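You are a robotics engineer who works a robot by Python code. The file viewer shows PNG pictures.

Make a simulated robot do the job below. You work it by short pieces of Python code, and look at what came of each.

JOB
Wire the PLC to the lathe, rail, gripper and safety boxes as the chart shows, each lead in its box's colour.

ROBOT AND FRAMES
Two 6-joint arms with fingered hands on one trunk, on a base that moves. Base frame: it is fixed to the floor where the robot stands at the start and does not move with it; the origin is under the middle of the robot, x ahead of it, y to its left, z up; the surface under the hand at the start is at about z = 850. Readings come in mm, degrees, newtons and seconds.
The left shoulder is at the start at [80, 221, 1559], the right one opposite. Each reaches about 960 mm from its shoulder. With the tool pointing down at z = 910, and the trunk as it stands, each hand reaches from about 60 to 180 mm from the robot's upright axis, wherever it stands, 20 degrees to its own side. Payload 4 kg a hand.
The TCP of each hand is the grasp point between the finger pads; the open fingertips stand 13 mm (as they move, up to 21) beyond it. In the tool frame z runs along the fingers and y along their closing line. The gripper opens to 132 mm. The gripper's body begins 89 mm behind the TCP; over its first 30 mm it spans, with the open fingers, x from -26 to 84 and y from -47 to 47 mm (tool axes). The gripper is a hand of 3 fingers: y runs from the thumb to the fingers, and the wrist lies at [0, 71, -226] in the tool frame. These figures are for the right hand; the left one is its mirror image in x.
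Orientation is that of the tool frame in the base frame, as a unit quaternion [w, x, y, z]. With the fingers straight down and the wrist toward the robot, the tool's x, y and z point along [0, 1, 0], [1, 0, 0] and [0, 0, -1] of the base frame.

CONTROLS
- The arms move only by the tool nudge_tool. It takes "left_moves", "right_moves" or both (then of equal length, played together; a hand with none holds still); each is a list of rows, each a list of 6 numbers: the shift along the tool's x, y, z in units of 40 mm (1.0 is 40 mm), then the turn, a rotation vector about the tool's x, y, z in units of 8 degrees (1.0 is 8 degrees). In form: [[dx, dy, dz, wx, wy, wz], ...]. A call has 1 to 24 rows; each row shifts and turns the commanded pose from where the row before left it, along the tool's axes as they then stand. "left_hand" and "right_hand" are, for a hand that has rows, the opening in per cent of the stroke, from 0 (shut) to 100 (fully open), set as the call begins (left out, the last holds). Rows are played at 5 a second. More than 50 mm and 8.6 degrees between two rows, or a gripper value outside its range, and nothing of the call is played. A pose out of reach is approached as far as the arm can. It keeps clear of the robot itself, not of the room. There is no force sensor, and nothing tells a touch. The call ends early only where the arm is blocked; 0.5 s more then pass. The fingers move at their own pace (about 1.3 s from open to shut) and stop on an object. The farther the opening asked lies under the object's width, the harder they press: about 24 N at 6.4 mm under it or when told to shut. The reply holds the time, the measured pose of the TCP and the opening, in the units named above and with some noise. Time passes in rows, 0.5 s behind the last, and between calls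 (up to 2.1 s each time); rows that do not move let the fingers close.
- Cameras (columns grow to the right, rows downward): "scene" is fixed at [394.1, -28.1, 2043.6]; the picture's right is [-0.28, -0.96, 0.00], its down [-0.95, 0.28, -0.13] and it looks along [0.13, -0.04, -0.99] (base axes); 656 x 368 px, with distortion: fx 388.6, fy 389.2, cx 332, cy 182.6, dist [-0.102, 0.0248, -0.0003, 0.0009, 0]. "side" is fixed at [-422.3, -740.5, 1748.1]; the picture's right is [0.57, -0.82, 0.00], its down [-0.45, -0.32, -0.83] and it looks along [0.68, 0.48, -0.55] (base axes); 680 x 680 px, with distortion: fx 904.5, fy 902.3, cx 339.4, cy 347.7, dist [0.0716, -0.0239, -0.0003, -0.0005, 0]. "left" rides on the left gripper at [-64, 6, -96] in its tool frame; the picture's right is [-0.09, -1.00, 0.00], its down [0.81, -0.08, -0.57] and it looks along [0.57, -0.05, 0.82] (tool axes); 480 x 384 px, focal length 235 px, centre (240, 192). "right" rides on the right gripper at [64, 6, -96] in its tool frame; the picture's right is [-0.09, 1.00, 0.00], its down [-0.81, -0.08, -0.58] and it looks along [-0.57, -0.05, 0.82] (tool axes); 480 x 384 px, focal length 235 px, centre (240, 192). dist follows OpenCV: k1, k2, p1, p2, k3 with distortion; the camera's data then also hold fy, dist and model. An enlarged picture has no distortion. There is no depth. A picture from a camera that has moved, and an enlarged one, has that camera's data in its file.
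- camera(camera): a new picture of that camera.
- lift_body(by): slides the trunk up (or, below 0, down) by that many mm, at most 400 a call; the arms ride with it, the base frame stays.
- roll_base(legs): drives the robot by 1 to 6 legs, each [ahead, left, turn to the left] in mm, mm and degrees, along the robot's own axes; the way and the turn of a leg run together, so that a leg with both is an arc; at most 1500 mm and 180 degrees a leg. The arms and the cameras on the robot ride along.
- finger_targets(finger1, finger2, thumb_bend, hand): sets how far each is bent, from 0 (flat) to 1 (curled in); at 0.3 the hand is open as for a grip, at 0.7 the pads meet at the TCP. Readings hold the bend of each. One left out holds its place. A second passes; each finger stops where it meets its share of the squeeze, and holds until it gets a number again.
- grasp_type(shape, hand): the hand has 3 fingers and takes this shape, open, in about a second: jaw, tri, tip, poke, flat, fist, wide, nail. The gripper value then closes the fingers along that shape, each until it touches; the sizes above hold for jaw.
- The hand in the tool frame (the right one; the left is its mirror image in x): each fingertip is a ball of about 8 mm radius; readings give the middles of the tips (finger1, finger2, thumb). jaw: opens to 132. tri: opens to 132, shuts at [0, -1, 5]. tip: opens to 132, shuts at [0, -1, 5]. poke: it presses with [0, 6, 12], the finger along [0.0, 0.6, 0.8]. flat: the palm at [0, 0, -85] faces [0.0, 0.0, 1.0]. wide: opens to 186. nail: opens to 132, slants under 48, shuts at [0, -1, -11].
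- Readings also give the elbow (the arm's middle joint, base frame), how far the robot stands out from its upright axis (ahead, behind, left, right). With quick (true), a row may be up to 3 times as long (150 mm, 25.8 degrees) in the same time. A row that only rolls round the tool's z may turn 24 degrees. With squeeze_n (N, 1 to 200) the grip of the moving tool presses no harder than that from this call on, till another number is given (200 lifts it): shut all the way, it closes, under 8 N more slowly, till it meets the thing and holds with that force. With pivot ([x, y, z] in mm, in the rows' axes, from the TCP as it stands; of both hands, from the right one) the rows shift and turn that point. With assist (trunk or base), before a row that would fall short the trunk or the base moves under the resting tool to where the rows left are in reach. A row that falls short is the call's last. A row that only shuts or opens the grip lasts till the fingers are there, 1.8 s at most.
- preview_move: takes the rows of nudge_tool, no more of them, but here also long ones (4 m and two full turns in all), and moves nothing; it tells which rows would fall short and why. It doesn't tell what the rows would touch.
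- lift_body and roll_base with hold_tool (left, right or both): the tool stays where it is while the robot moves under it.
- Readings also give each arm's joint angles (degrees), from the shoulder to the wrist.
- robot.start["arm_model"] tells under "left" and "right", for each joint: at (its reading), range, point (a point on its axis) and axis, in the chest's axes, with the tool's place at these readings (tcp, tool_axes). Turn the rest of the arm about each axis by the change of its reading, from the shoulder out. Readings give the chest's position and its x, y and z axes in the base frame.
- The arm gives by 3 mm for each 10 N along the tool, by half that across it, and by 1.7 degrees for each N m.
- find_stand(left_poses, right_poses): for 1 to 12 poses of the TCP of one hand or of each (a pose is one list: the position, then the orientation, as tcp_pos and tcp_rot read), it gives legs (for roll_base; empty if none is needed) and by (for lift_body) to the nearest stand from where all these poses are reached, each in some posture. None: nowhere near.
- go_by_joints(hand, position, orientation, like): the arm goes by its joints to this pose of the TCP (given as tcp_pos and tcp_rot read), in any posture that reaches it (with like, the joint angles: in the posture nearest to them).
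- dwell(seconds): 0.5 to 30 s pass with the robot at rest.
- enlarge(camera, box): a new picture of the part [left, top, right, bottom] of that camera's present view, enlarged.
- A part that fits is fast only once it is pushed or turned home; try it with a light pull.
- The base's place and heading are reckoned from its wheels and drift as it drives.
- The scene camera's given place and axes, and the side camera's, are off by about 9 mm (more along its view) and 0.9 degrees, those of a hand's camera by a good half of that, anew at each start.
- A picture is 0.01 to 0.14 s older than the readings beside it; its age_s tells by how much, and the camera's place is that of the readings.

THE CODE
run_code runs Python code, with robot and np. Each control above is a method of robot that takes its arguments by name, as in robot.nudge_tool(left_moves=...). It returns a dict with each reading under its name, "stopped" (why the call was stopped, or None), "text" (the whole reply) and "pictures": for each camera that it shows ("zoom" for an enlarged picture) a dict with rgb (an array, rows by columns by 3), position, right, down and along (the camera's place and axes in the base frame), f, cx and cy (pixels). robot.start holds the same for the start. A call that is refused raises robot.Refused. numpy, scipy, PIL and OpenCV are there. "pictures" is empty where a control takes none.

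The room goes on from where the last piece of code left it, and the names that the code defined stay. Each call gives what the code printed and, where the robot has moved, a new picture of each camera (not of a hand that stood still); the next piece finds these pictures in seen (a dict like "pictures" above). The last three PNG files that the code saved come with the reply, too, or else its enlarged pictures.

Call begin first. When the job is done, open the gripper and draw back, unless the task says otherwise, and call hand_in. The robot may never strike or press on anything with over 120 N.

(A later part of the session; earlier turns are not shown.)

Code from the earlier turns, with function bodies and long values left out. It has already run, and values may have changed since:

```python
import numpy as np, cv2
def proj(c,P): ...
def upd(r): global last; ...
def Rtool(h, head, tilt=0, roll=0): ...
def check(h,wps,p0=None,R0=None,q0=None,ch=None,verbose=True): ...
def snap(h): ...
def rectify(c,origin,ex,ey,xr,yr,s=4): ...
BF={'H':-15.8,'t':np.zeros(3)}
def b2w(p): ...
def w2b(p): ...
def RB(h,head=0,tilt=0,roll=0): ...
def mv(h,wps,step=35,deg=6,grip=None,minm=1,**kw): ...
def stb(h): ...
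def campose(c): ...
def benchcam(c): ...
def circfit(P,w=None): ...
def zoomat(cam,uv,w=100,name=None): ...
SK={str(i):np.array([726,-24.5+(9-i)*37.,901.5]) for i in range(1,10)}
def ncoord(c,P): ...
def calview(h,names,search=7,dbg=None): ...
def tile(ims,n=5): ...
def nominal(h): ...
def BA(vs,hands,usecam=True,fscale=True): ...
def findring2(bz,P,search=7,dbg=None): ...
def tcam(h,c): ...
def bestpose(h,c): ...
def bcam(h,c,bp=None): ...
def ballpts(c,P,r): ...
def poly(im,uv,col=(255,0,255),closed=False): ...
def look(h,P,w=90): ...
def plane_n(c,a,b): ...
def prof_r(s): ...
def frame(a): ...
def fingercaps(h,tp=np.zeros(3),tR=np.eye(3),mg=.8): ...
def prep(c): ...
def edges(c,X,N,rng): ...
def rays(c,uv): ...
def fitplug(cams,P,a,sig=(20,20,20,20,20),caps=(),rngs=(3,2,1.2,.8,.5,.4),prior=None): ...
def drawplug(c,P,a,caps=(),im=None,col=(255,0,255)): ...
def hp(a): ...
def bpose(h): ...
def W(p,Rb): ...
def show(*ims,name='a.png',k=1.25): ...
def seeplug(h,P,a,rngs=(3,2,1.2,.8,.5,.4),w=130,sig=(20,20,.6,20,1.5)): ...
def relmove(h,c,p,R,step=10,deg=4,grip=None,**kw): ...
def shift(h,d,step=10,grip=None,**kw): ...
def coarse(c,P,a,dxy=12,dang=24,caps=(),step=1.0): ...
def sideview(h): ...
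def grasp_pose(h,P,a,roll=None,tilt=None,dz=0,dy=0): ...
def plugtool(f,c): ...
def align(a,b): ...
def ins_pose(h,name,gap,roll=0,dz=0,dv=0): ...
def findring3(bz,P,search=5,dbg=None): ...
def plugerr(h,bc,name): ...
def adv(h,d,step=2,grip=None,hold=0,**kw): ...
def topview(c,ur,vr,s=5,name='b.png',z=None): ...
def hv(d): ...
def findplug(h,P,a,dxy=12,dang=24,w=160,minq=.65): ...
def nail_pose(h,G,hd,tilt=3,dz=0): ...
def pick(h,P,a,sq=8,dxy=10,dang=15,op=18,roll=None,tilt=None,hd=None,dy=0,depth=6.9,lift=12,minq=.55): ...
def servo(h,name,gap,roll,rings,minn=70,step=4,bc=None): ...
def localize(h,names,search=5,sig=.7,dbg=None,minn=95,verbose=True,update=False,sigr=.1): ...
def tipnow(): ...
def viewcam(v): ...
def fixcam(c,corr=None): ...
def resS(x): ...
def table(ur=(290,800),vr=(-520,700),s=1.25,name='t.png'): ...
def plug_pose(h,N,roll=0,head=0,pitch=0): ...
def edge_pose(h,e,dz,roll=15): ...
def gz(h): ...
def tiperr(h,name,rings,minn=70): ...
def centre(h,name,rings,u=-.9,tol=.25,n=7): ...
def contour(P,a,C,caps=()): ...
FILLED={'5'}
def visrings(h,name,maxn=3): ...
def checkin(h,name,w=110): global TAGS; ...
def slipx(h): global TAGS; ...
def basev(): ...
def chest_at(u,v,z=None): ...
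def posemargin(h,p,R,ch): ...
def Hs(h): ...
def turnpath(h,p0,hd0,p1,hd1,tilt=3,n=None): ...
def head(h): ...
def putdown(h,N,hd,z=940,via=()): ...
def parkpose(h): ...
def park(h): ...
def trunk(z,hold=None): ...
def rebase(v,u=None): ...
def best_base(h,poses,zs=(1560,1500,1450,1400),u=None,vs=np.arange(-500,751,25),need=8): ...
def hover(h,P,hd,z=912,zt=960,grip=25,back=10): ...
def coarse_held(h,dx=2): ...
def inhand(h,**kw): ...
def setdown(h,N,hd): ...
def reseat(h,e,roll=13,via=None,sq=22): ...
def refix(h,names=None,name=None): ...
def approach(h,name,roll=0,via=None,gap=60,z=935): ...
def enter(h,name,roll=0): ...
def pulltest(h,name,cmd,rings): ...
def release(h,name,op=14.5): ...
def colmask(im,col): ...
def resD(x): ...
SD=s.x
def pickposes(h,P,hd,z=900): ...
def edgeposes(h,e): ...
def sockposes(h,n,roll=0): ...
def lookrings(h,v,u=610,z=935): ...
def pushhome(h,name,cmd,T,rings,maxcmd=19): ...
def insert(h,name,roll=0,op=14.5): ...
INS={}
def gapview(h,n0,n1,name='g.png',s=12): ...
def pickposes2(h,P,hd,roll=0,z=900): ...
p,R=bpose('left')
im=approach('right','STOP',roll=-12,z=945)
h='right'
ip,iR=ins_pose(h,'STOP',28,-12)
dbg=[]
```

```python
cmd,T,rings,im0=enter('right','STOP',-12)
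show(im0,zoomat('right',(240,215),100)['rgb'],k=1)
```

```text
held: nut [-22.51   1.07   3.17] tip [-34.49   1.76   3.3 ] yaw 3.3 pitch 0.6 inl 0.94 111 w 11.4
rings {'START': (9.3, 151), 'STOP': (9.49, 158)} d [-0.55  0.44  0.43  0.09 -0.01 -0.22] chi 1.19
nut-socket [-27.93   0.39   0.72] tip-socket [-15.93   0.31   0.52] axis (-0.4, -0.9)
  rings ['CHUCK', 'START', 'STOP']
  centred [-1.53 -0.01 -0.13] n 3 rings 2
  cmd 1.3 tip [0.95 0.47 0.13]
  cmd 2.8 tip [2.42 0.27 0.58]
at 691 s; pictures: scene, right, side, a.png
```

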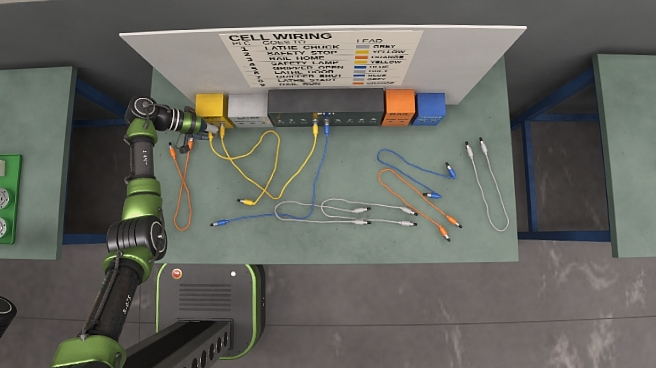

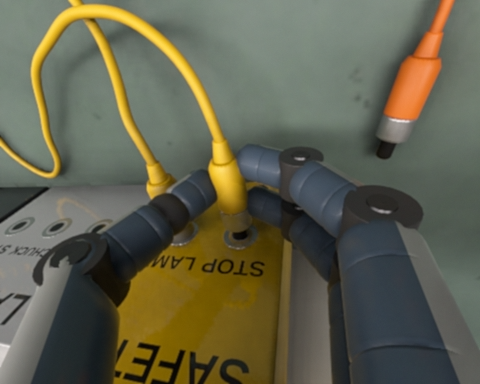

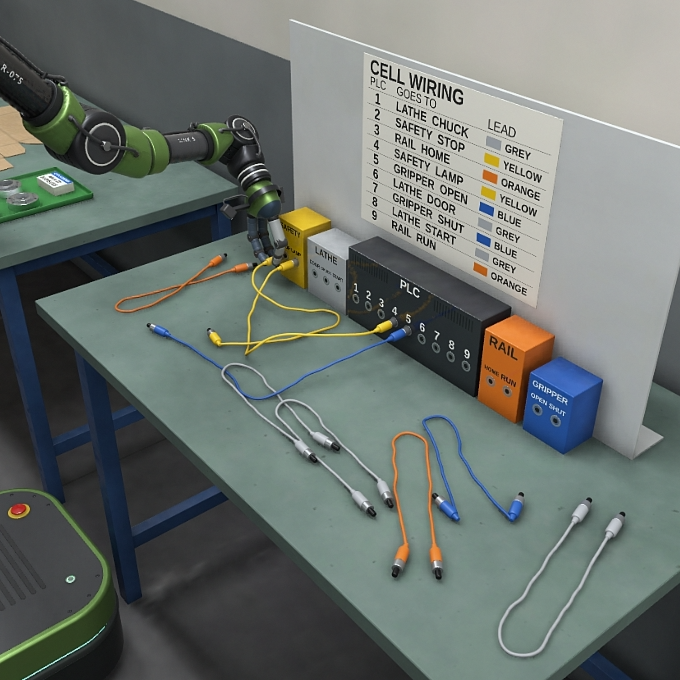

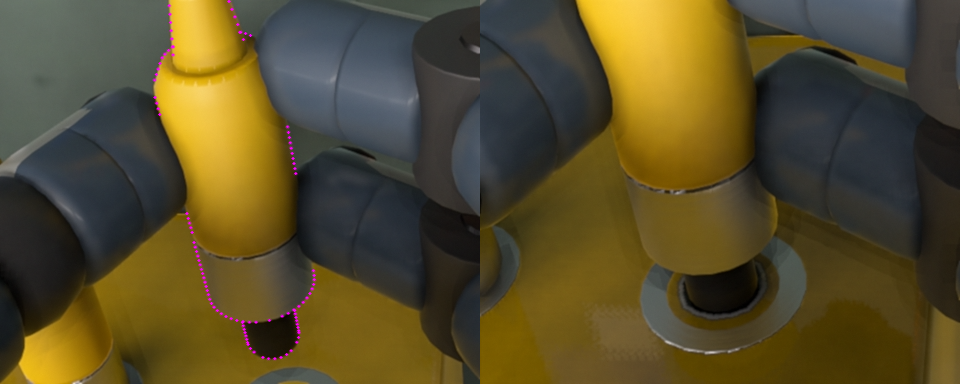

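```python
def finish(h,name,cmd,T,rings,op=14.5):
    cmd,T,s,im1=pushhome(h,name,cmd,T,rings);INS.update(cmd=cmd,T=T,rings=rings)
    if T[0]<11 or s<-1.5: show(im1);raise Exception('not home')
    imp=pulltest(h,name,cmd,rings);a,b=release(h,name,op);show(im1,imp,a,k=1)
finish('right','STOP',cmd,T,rings)
```

```text
cmd 5.8 tip [5.01 0.39 0.06] 1
  cmd 8.8 tip [ 6.89  0.18 -0.86] 1
  cmd 11.8 tip [ 7.47  0.06 -0.33] 2
  cmd 13.8 tip [10.74  0.37 -0.57] 1
  cmd 15.8 tip [10.83  1.33  0.23] 1
no rings
  cmd 17.8 tip [12.14  0.75 -0.45] 0
no rings
  cmd 19.0 tip [11.58  1.04 -0.44] 0
  slip -0.9 q 0.77
  pull: tip [11.65  0.24  0.49] 1
no rings
STOP CHECK nut-socket [ 0.16 -0.84  0.46] axis (1.2, 1.0) inl 0.83 135 rings None
at 704 s; pictures: scene, right, side, a.png
```

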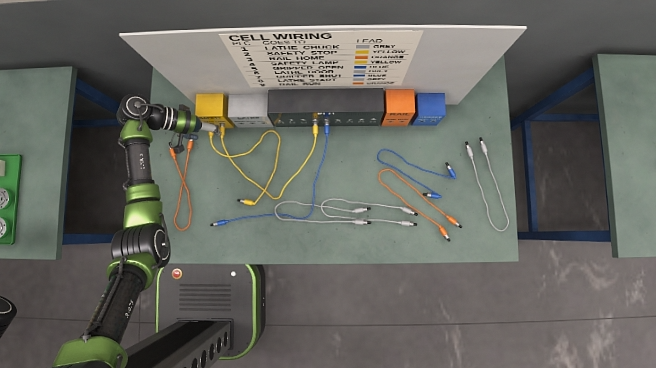

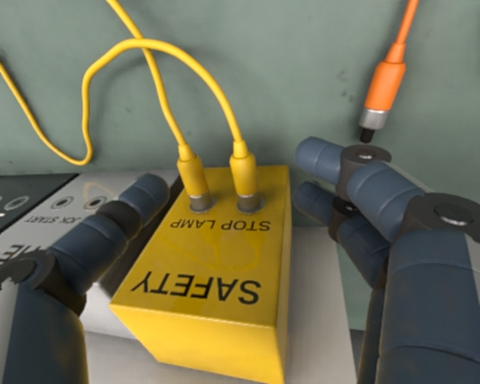

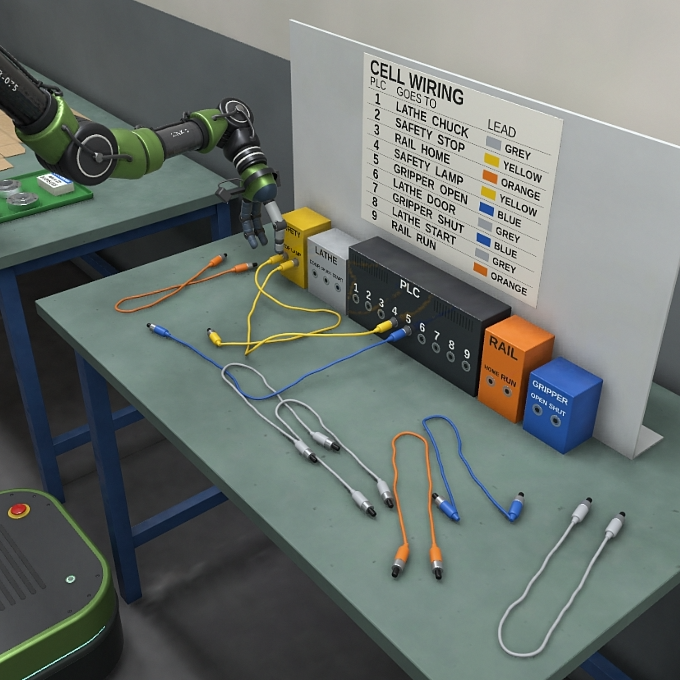

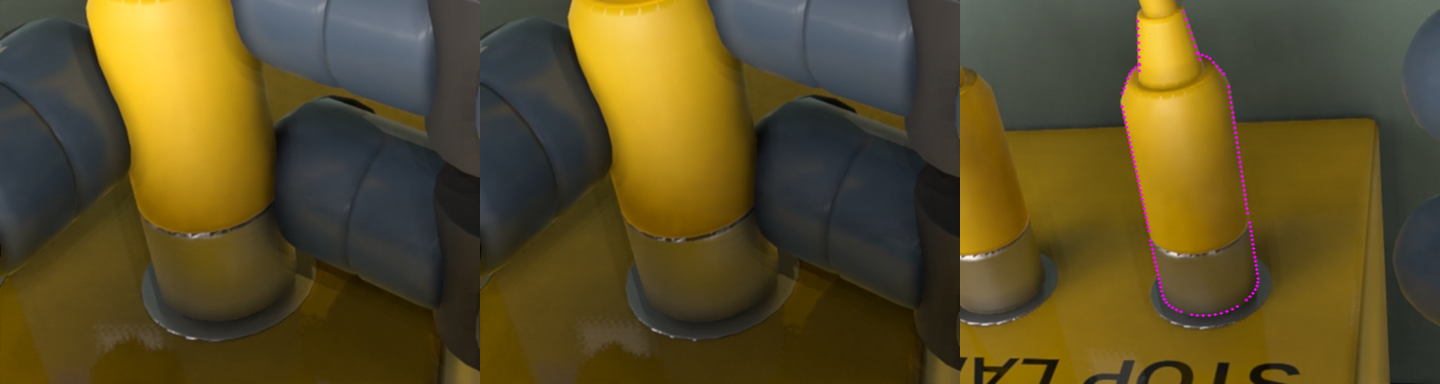

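```python
park('right');table()
vs=np.arange(-400,901,25)
for h,roll in (('right',-12),('left',-18)):
    print(h,'pick oL2');best_base(h,pickposes(h,(666,619),18),zs=(1560,1500,1450),vs=vs)
    print(h,'pick oL1');best_base(h,pickposes(h,(692,552),-7),zs=(1560,1500,1450),vs=vs)
    print(h,'PLC3');best_base(h,sockposes(h,'3',roll)+edgeposes(h,'PLCL'),zs=(1560,1500,1450),vs=vs)
    print(h,'HOME');best_base(h,sockposes(h,'HOME',0)+edgeposes(h,'PLCR'),zs=(1560,1500,1450),vs=vs)
```

```text
right pick oL2
  z 1560 best v 900 margin 30.2 ok [(700, 900)]
  z 1500 best v 900 margin 37.5 ok [(600, 900)]
  z 1450 best v 900 margin 30.8 ok [(525, 900)]
right pick oL1
  z 1560 best v 850 margin 0.6 ok []
  z 1500 best v 900 margin 27.9 ok [(650, 900)]
  z 1450 best v 900 margin 22.3 ok [(575, 900)]
right PLC3
  z 1560 best v -400 margin -99 ok []
  z 1500 best v 650 margin 19.8 ok [(525, 700)]
  z 1450 best v 725 margin 21.7 ok [(575, 775)]
right HOME
  z 1560 best v 225 margin 11.0 ok [(150, 275)]
  z 1500 best v 375 margin 18.9 ok [(200, 425)]
  z 1450 best v 475 margin 18.3 ok [(325, 500)]
left pick oL2
  z 1560 best v 325 margin 10.7 ok [(275, 375)]
  z 1500 best v 200 margin 26.7 ok [(100, 550)]
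  z 1450 best v 100 margin 29.0 ok [(25, 350)]
left pick oL1
  z 1560 best v 275 margin 14.3 ok [(175, 350)]
  z 1500 best v 225 margin 34.5 ok [(25, 500)]
  z 1450 best v 100 margin 38.5 ok [(-50, 575)]
left PLC3
  z 1560 best v -25 margin 16.2 ok [(-150, 75)]
  z 1500 best v -200 margin 23.0 ok [(-250, 25)]
  z 1450 best v -250 margin 20.9 ok [(-275, -75)]
left HOME
  z 1560 best v -375 margin 11.1 ok [(-400, -325)]
  z 1500 best v -400 margin 18.3 ok [(-400, -275)]
  z 1450 best v -400 margin 13.9 ok [(-400, -350)]
at 708 s; pictures: scene, right, side, t.png
```

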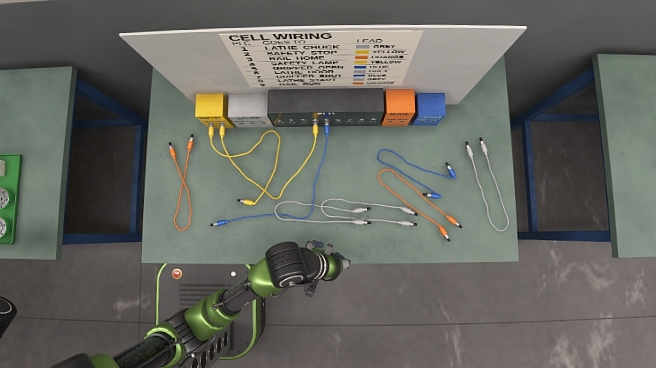

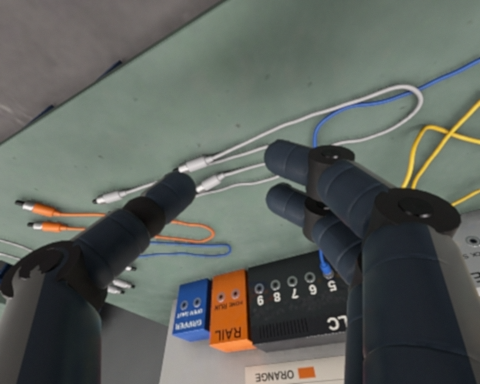

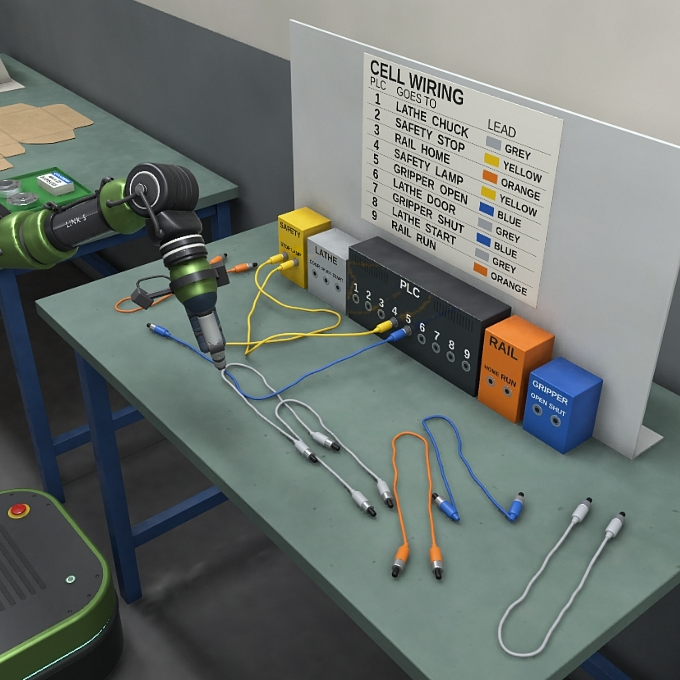

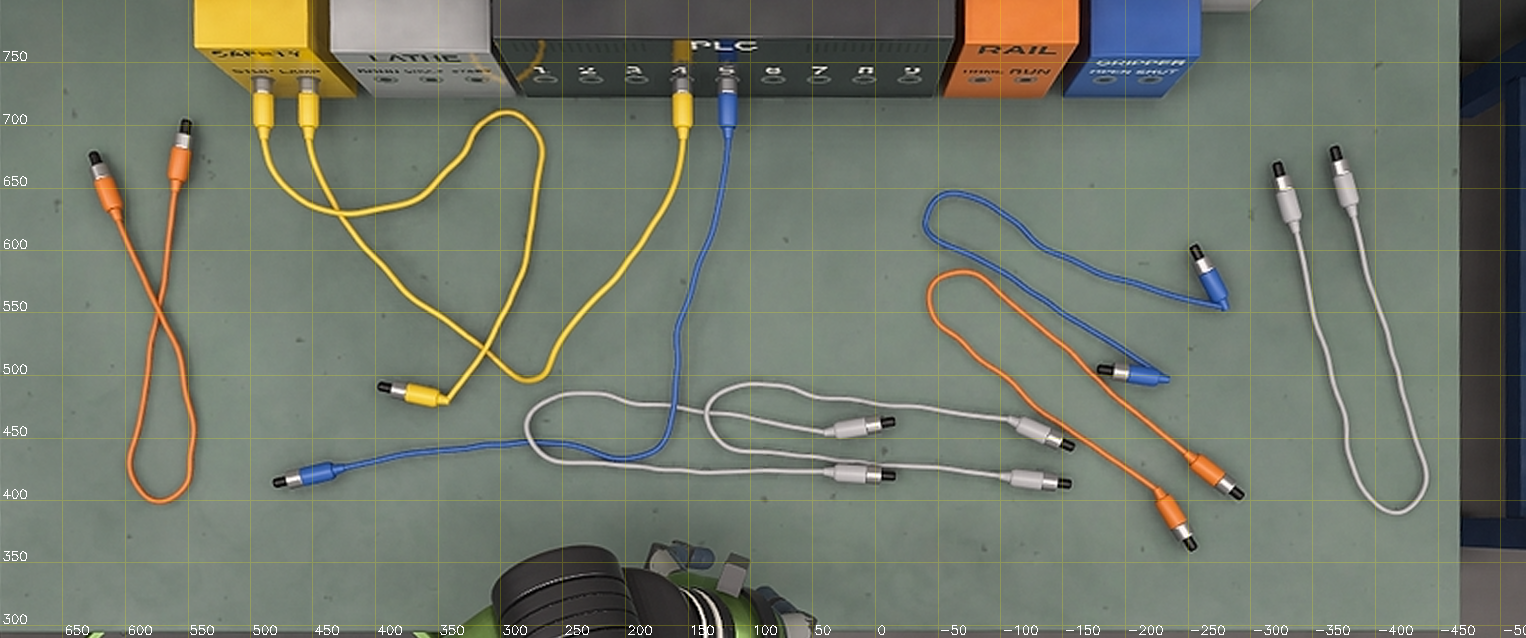

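```python
hover('right',(666,619),18,zt=985)
pick('right',(666,619),hv(18),sq=6,op=19,lift=15)
```

```text
plug [664.83 620.03 858.13] (21.1, -0.9) coarse 0.86 inl 0.99 169
plug [665.04 619.71 858.09] (21.0, -1.0) coarse 0.9 inl 1.0 167
plug [664.91 619.8  858.36] (21.0, -0.8) coarse 0.83 inl 0.95 163
 in tool [-22.19  -0.93   8.81] [ 0.   -0.95  7.25] err [ 0.25 -0.68  0.62]
plug [665.01 620.12 858.67] (22.1, -0.8) coarse 0.8 inl 0.98 163
 in tool [-23.24  -2.43   8.52] [ 0.   -2.76  7.02] err [-0.75 -2.45  0.48]
plug [665.43 618.96 858.49] (22.1, -0.7) coarse 0.87 inl 0.98 163
 in tool [-22.39   0.53   8.25] [0.   0.38 6.86] err [0.11 0.64 0.24]
held: nut [-22.51  -1.73   7.68] tip [-34.48  -2.31   8.28] yaw -2.8 pitch 2.9 inl 0.87 106 w 11.9
[[11.3, 13.0, 5.5], [-12.5, 12.5, 5.1], [-0.4, -14.0, 3.5]]
at 723 s; pictures: scene, right, side, a.png
```

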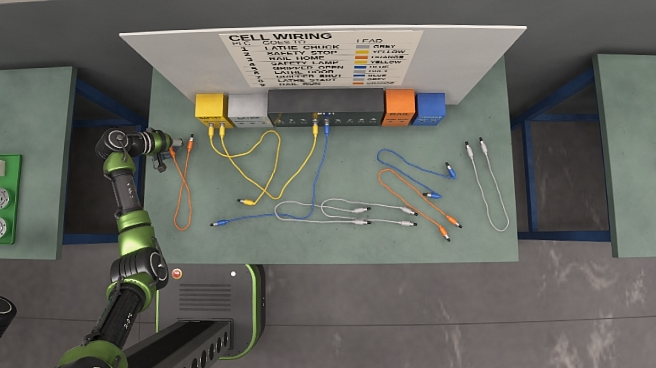

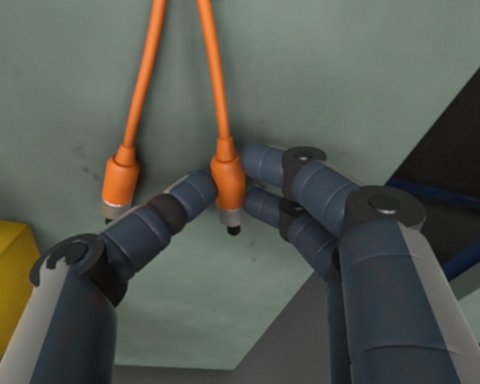

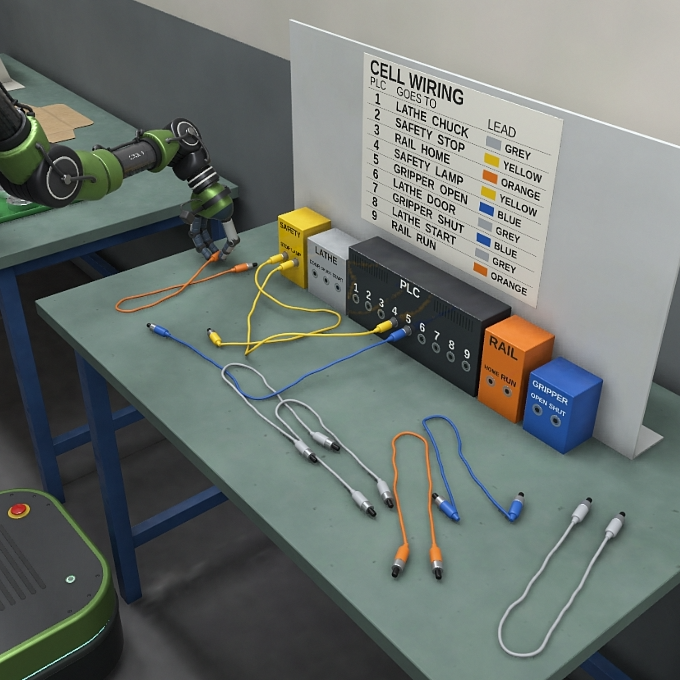

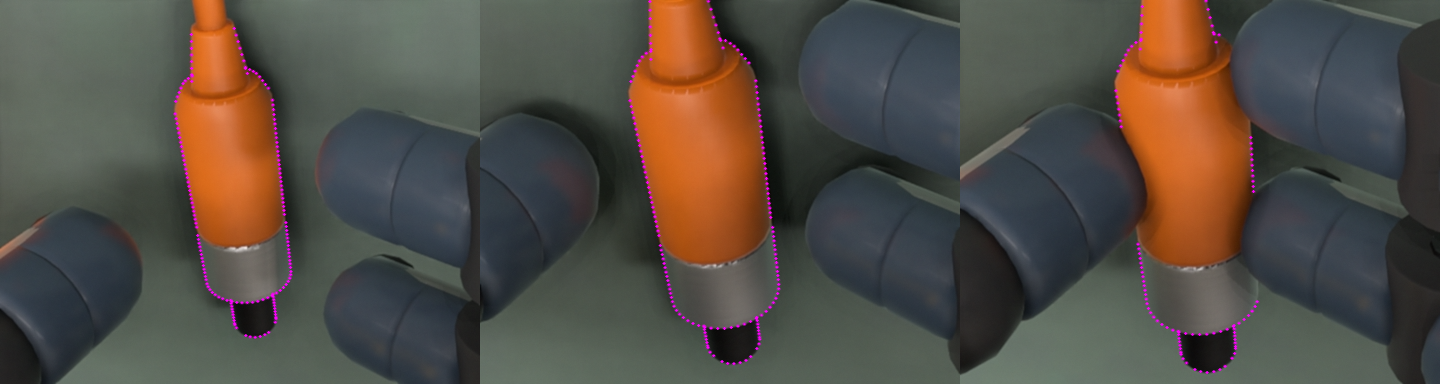

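```python
reseat('right','PLCL',via=[([580,580,1020],8),([570,360,1040],0)])
```

```text
held: nut [-22.51  -1.88   7.29] tip [-34.48  -2.67   7.58] yaw -3.8 pitch 1.4 inl 0.86 108 w 11.3
  push 5 gz 6.12 q 0.9 w 10.5
  push 6 gz 6.06 q 0.89 w 10.6
  push 7 gz 5.86 q 0.89 w 10.7
  push 8 gz 5.54 q 0.88 w 10.8
  push 9 gz 5.33 q 0.87 w 11.1
  push 10 gz 5.07 q 0.89 w 11.2
  push 11 gz 2.68 q 0.88 w 11.2
held: nut [-22.92  -1.7    2.43] tip [-34.87  -2.76   2.67] yaw -5.1 pitch 1.1 inl 0.9 117 w 11.1
  gz 1.99 [[11.9, 14.3, 5.1], [-12.0, 12.1, 5.0], [-0.1, -12.9, 3.4]]
at 740 s; pictures: scene, right, side, r.png
```

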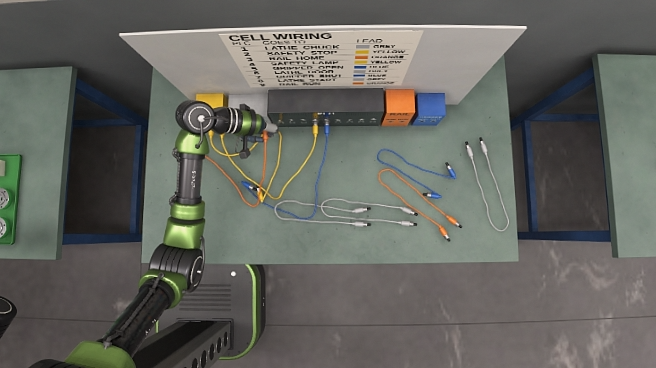

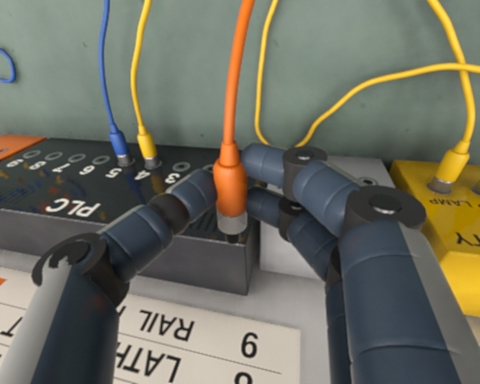

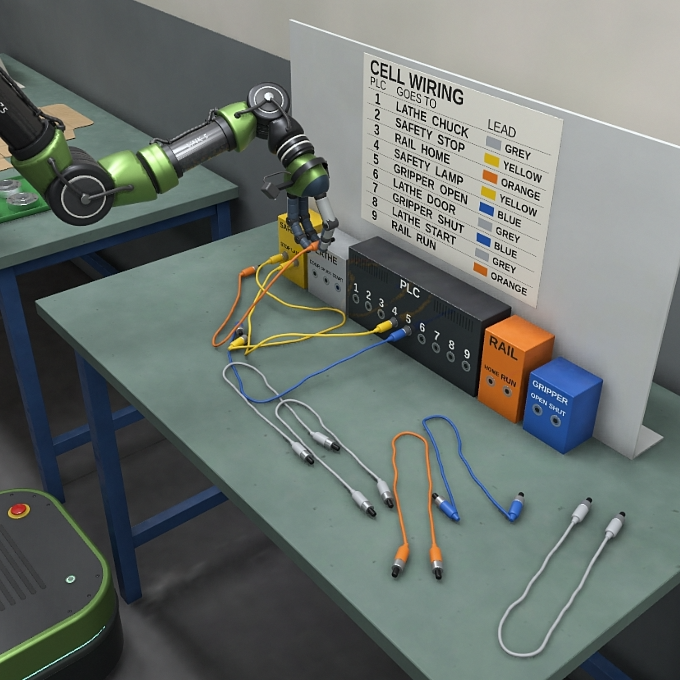

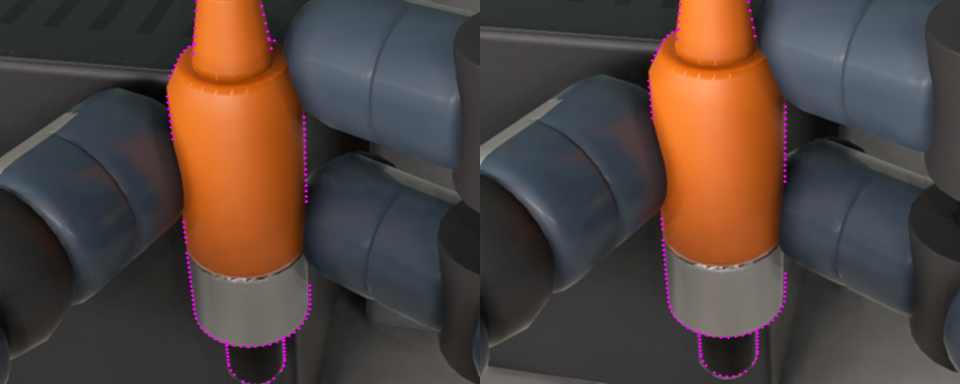

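```python
table((380,720),(150,600),3,'b.png')
c=fixcam(robot.camera(camera='side')['pictures']['side'],SD);uv=proj(c,[510,340,860]);z=zoomat('side',uv,170);show(z['rgb'],name='a.png',k=1.2)
```

```text
at 740 s; pictures: b.png, a.png
```

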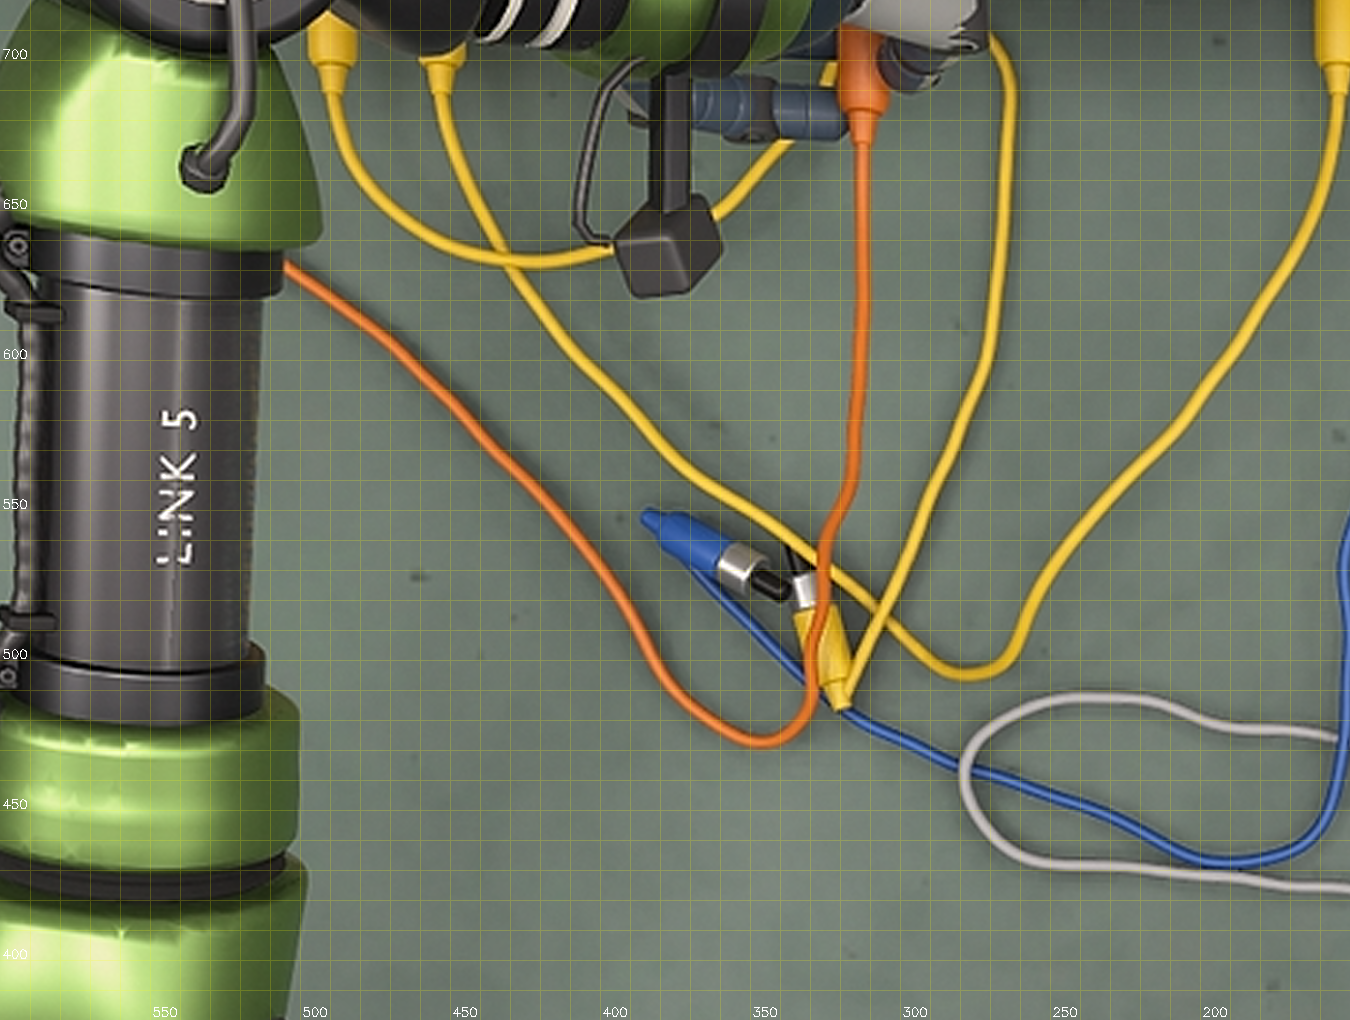

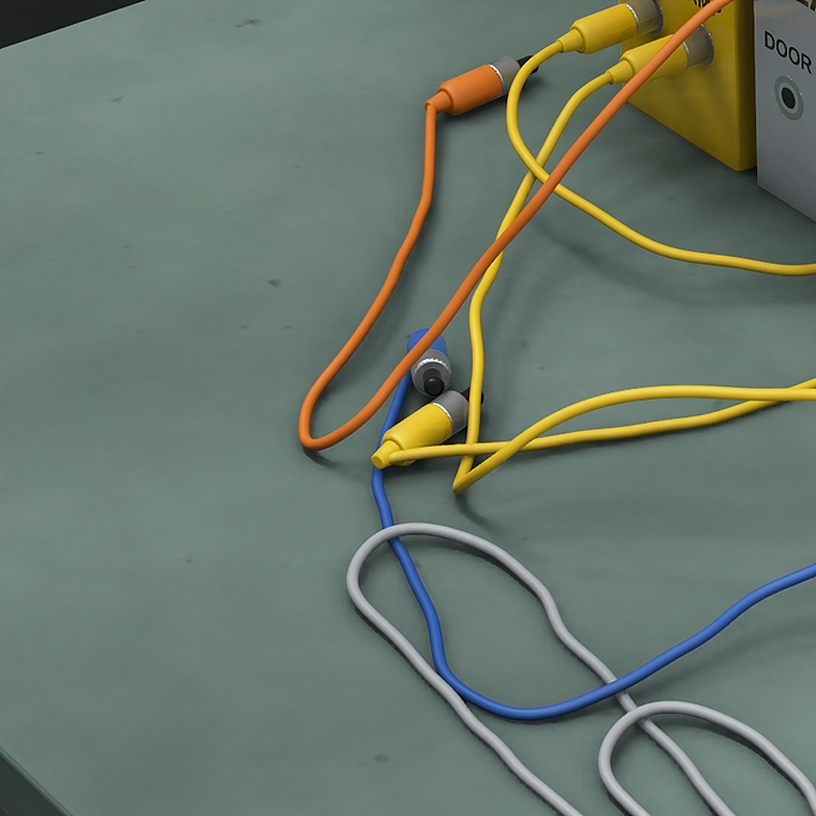

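```python
h='right'
wp=[W([590,280,1090],Rtool(h,0,3,-12)),W([530,240,1120],Rtool(h,0,3,-12)),W([520,186,1100],Rtool(h,0,3,-12))]
check(h,wp);mv(h,wp,step=22,deg=5)
z=zoomat('side',uv,260);show(z['rgb'],name='a.png',k=1)
```

```text
right worst margin (15.0, 5, array([ 574.07,   78.32, 1120.  ])) jump 4.4 end q [  25.55   11.98    0.    112.92  -44.36  -93.07 -129.64]
at 744 s; pictures: scene, right, side, a.png
```

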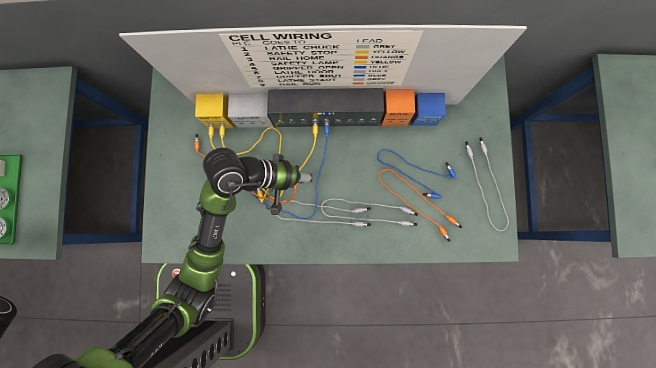

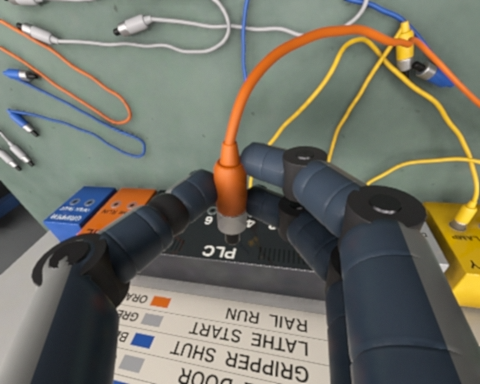

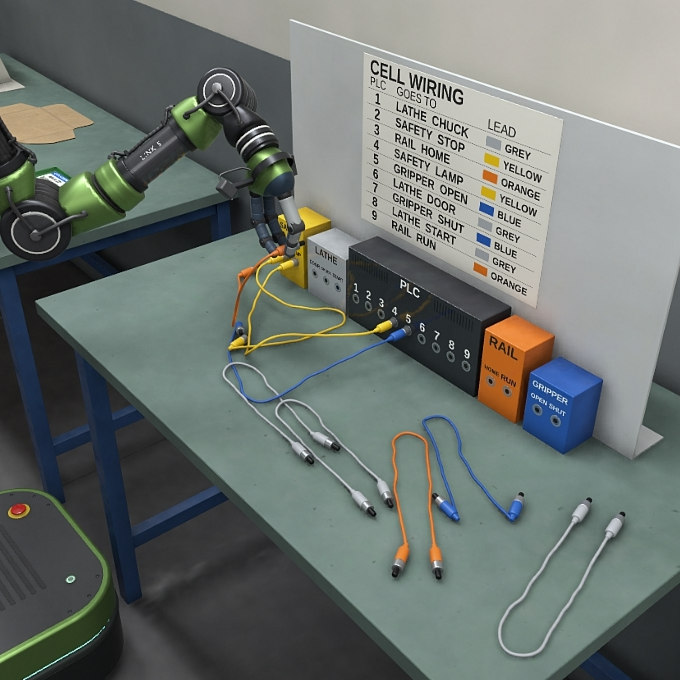

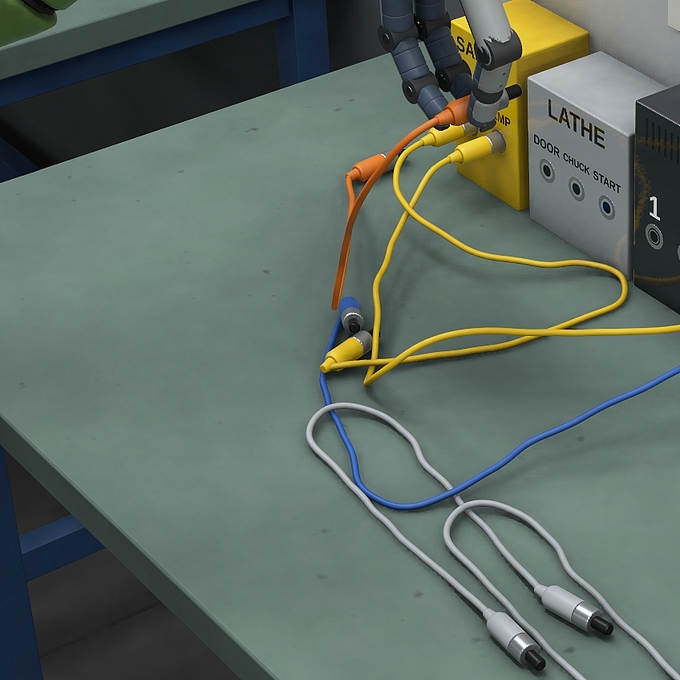

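```python
mv(h,[W([635,186,1070],Rtool(h,0,3,-12))],step=22)
BF['moved']=True
im=approach('right','3',roll=-12,z=945)
insert('right','3',roll=-12)
```

```text
held: nut [-23.35  -2.65   2.69] tip [-35.29  -3.76   2.97] yaw -5.3 pitch 1.3 inl 0.85 114 w 11.3
  gz 2.15
rings {'2': (9.39, 158), '3': (9.36, 158)} d [-2.18 -0.12 -0.46  0.1   0.01 -0.15] chi 0.34
  frame -15.86 [ 0.57 -8.41  0.46]
held: nut [-23.43  -2.74   2.79] tip [-35.37  -3.87   3.07] yaw -5.4 pitch 1.4 inl 0.9 113 w 11.3
rings {'2': (9.46, 142), '7': (9.41, 155), '3': (9.46, 158)} d [-0.79  0.14  0.46  0.01 -0.01 -0.19] chi 0.68
nut-socket [-27.66  -0.8    0.55] tip-socket [-15.66  -0.92   0.59] axis (-0.6, 0.2)
  rings ['6', '3']
  centred [-1.24 -0.13 -0.16] n 5 rings 2
  cmd 1.6 tip [ 1.32  0.1  -0.2 ]
  cmd 3.1 tip [ 1.85  0.04 -0.02]
  cmd 6.1 tip [ 4.84 -0.05 -0.47] 2
  cmd 9.1 tip [ 5.93 -0.2   0.06] 2
  cmd 11.1 tip [ 6.72 -0.32 -0.18] 2
  cmd 13.1 tip [ 7.43 -0.33 -0.45] 2
  cmd 15.1 tip [11.41 -0.15  0.27] 2
  cmd 17.1 tip [11.32 -0.21  0.32] 1
  slip -0.42 q 0.78
  pull: tip [10.86  0.35  0.6 ] 1
3 CHECK nut-socket [0.12 0.28 1.44] axis (0.8, 4.0) inl 0.79 135 rings 3
at 782 s; pictures: scene, right, side, a.png
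```

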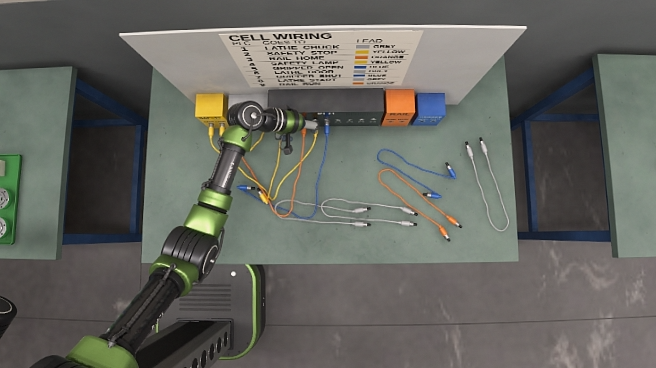

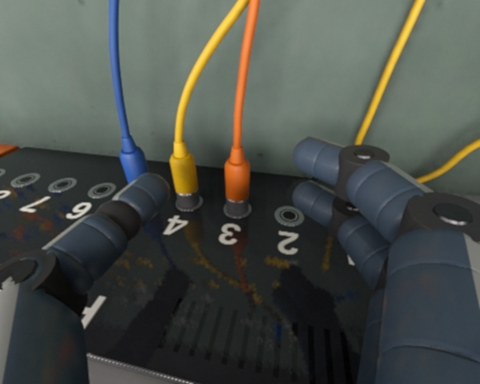

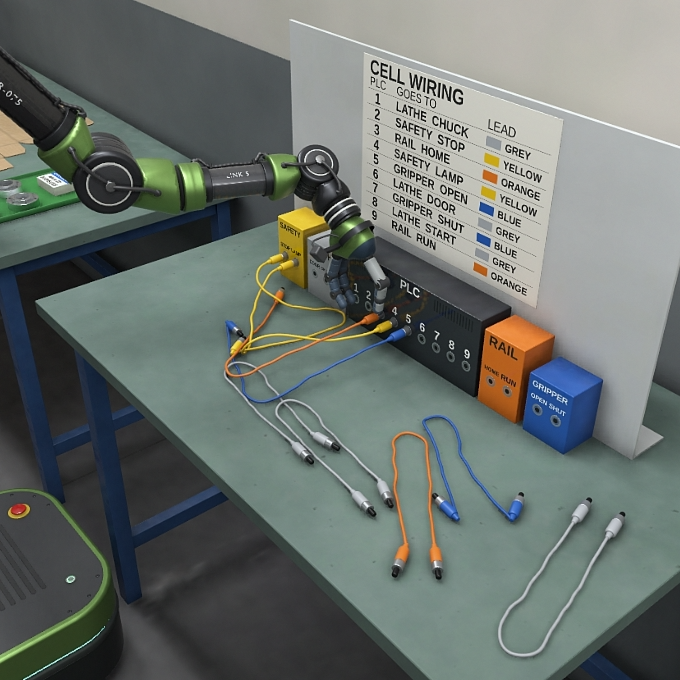

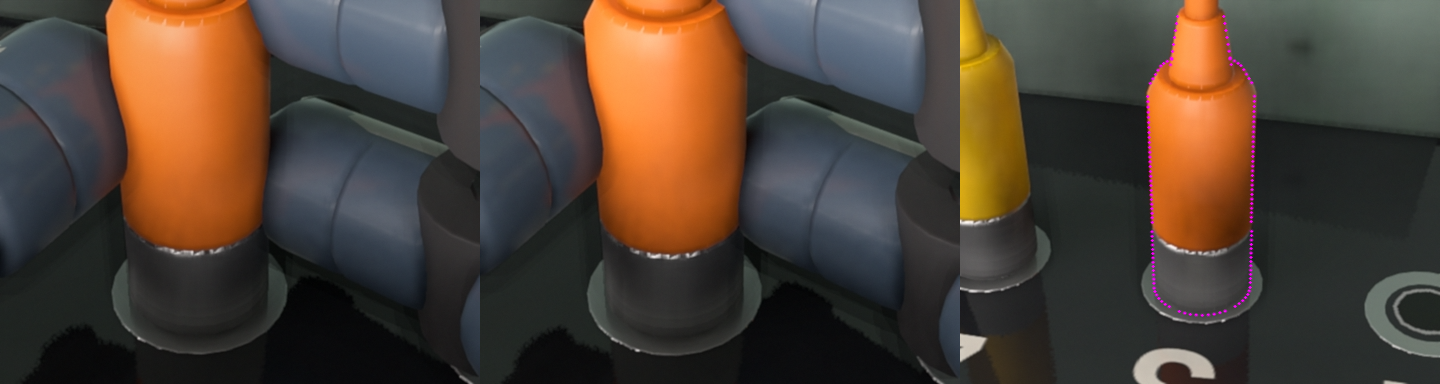

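```python
park('right');table((380,760),(50,560),2.8,'b.png')
c=fixcam(robot.camera(camera='side')['pictures']['side'],SD);uv=proj(c,[570,330,860]);z=zoomat('side',uv,200);show(z['rgb'],name='a.png',k=1.3)
```

```text
at 785 s; pictures: scene, right, side, b.png, a.png
```

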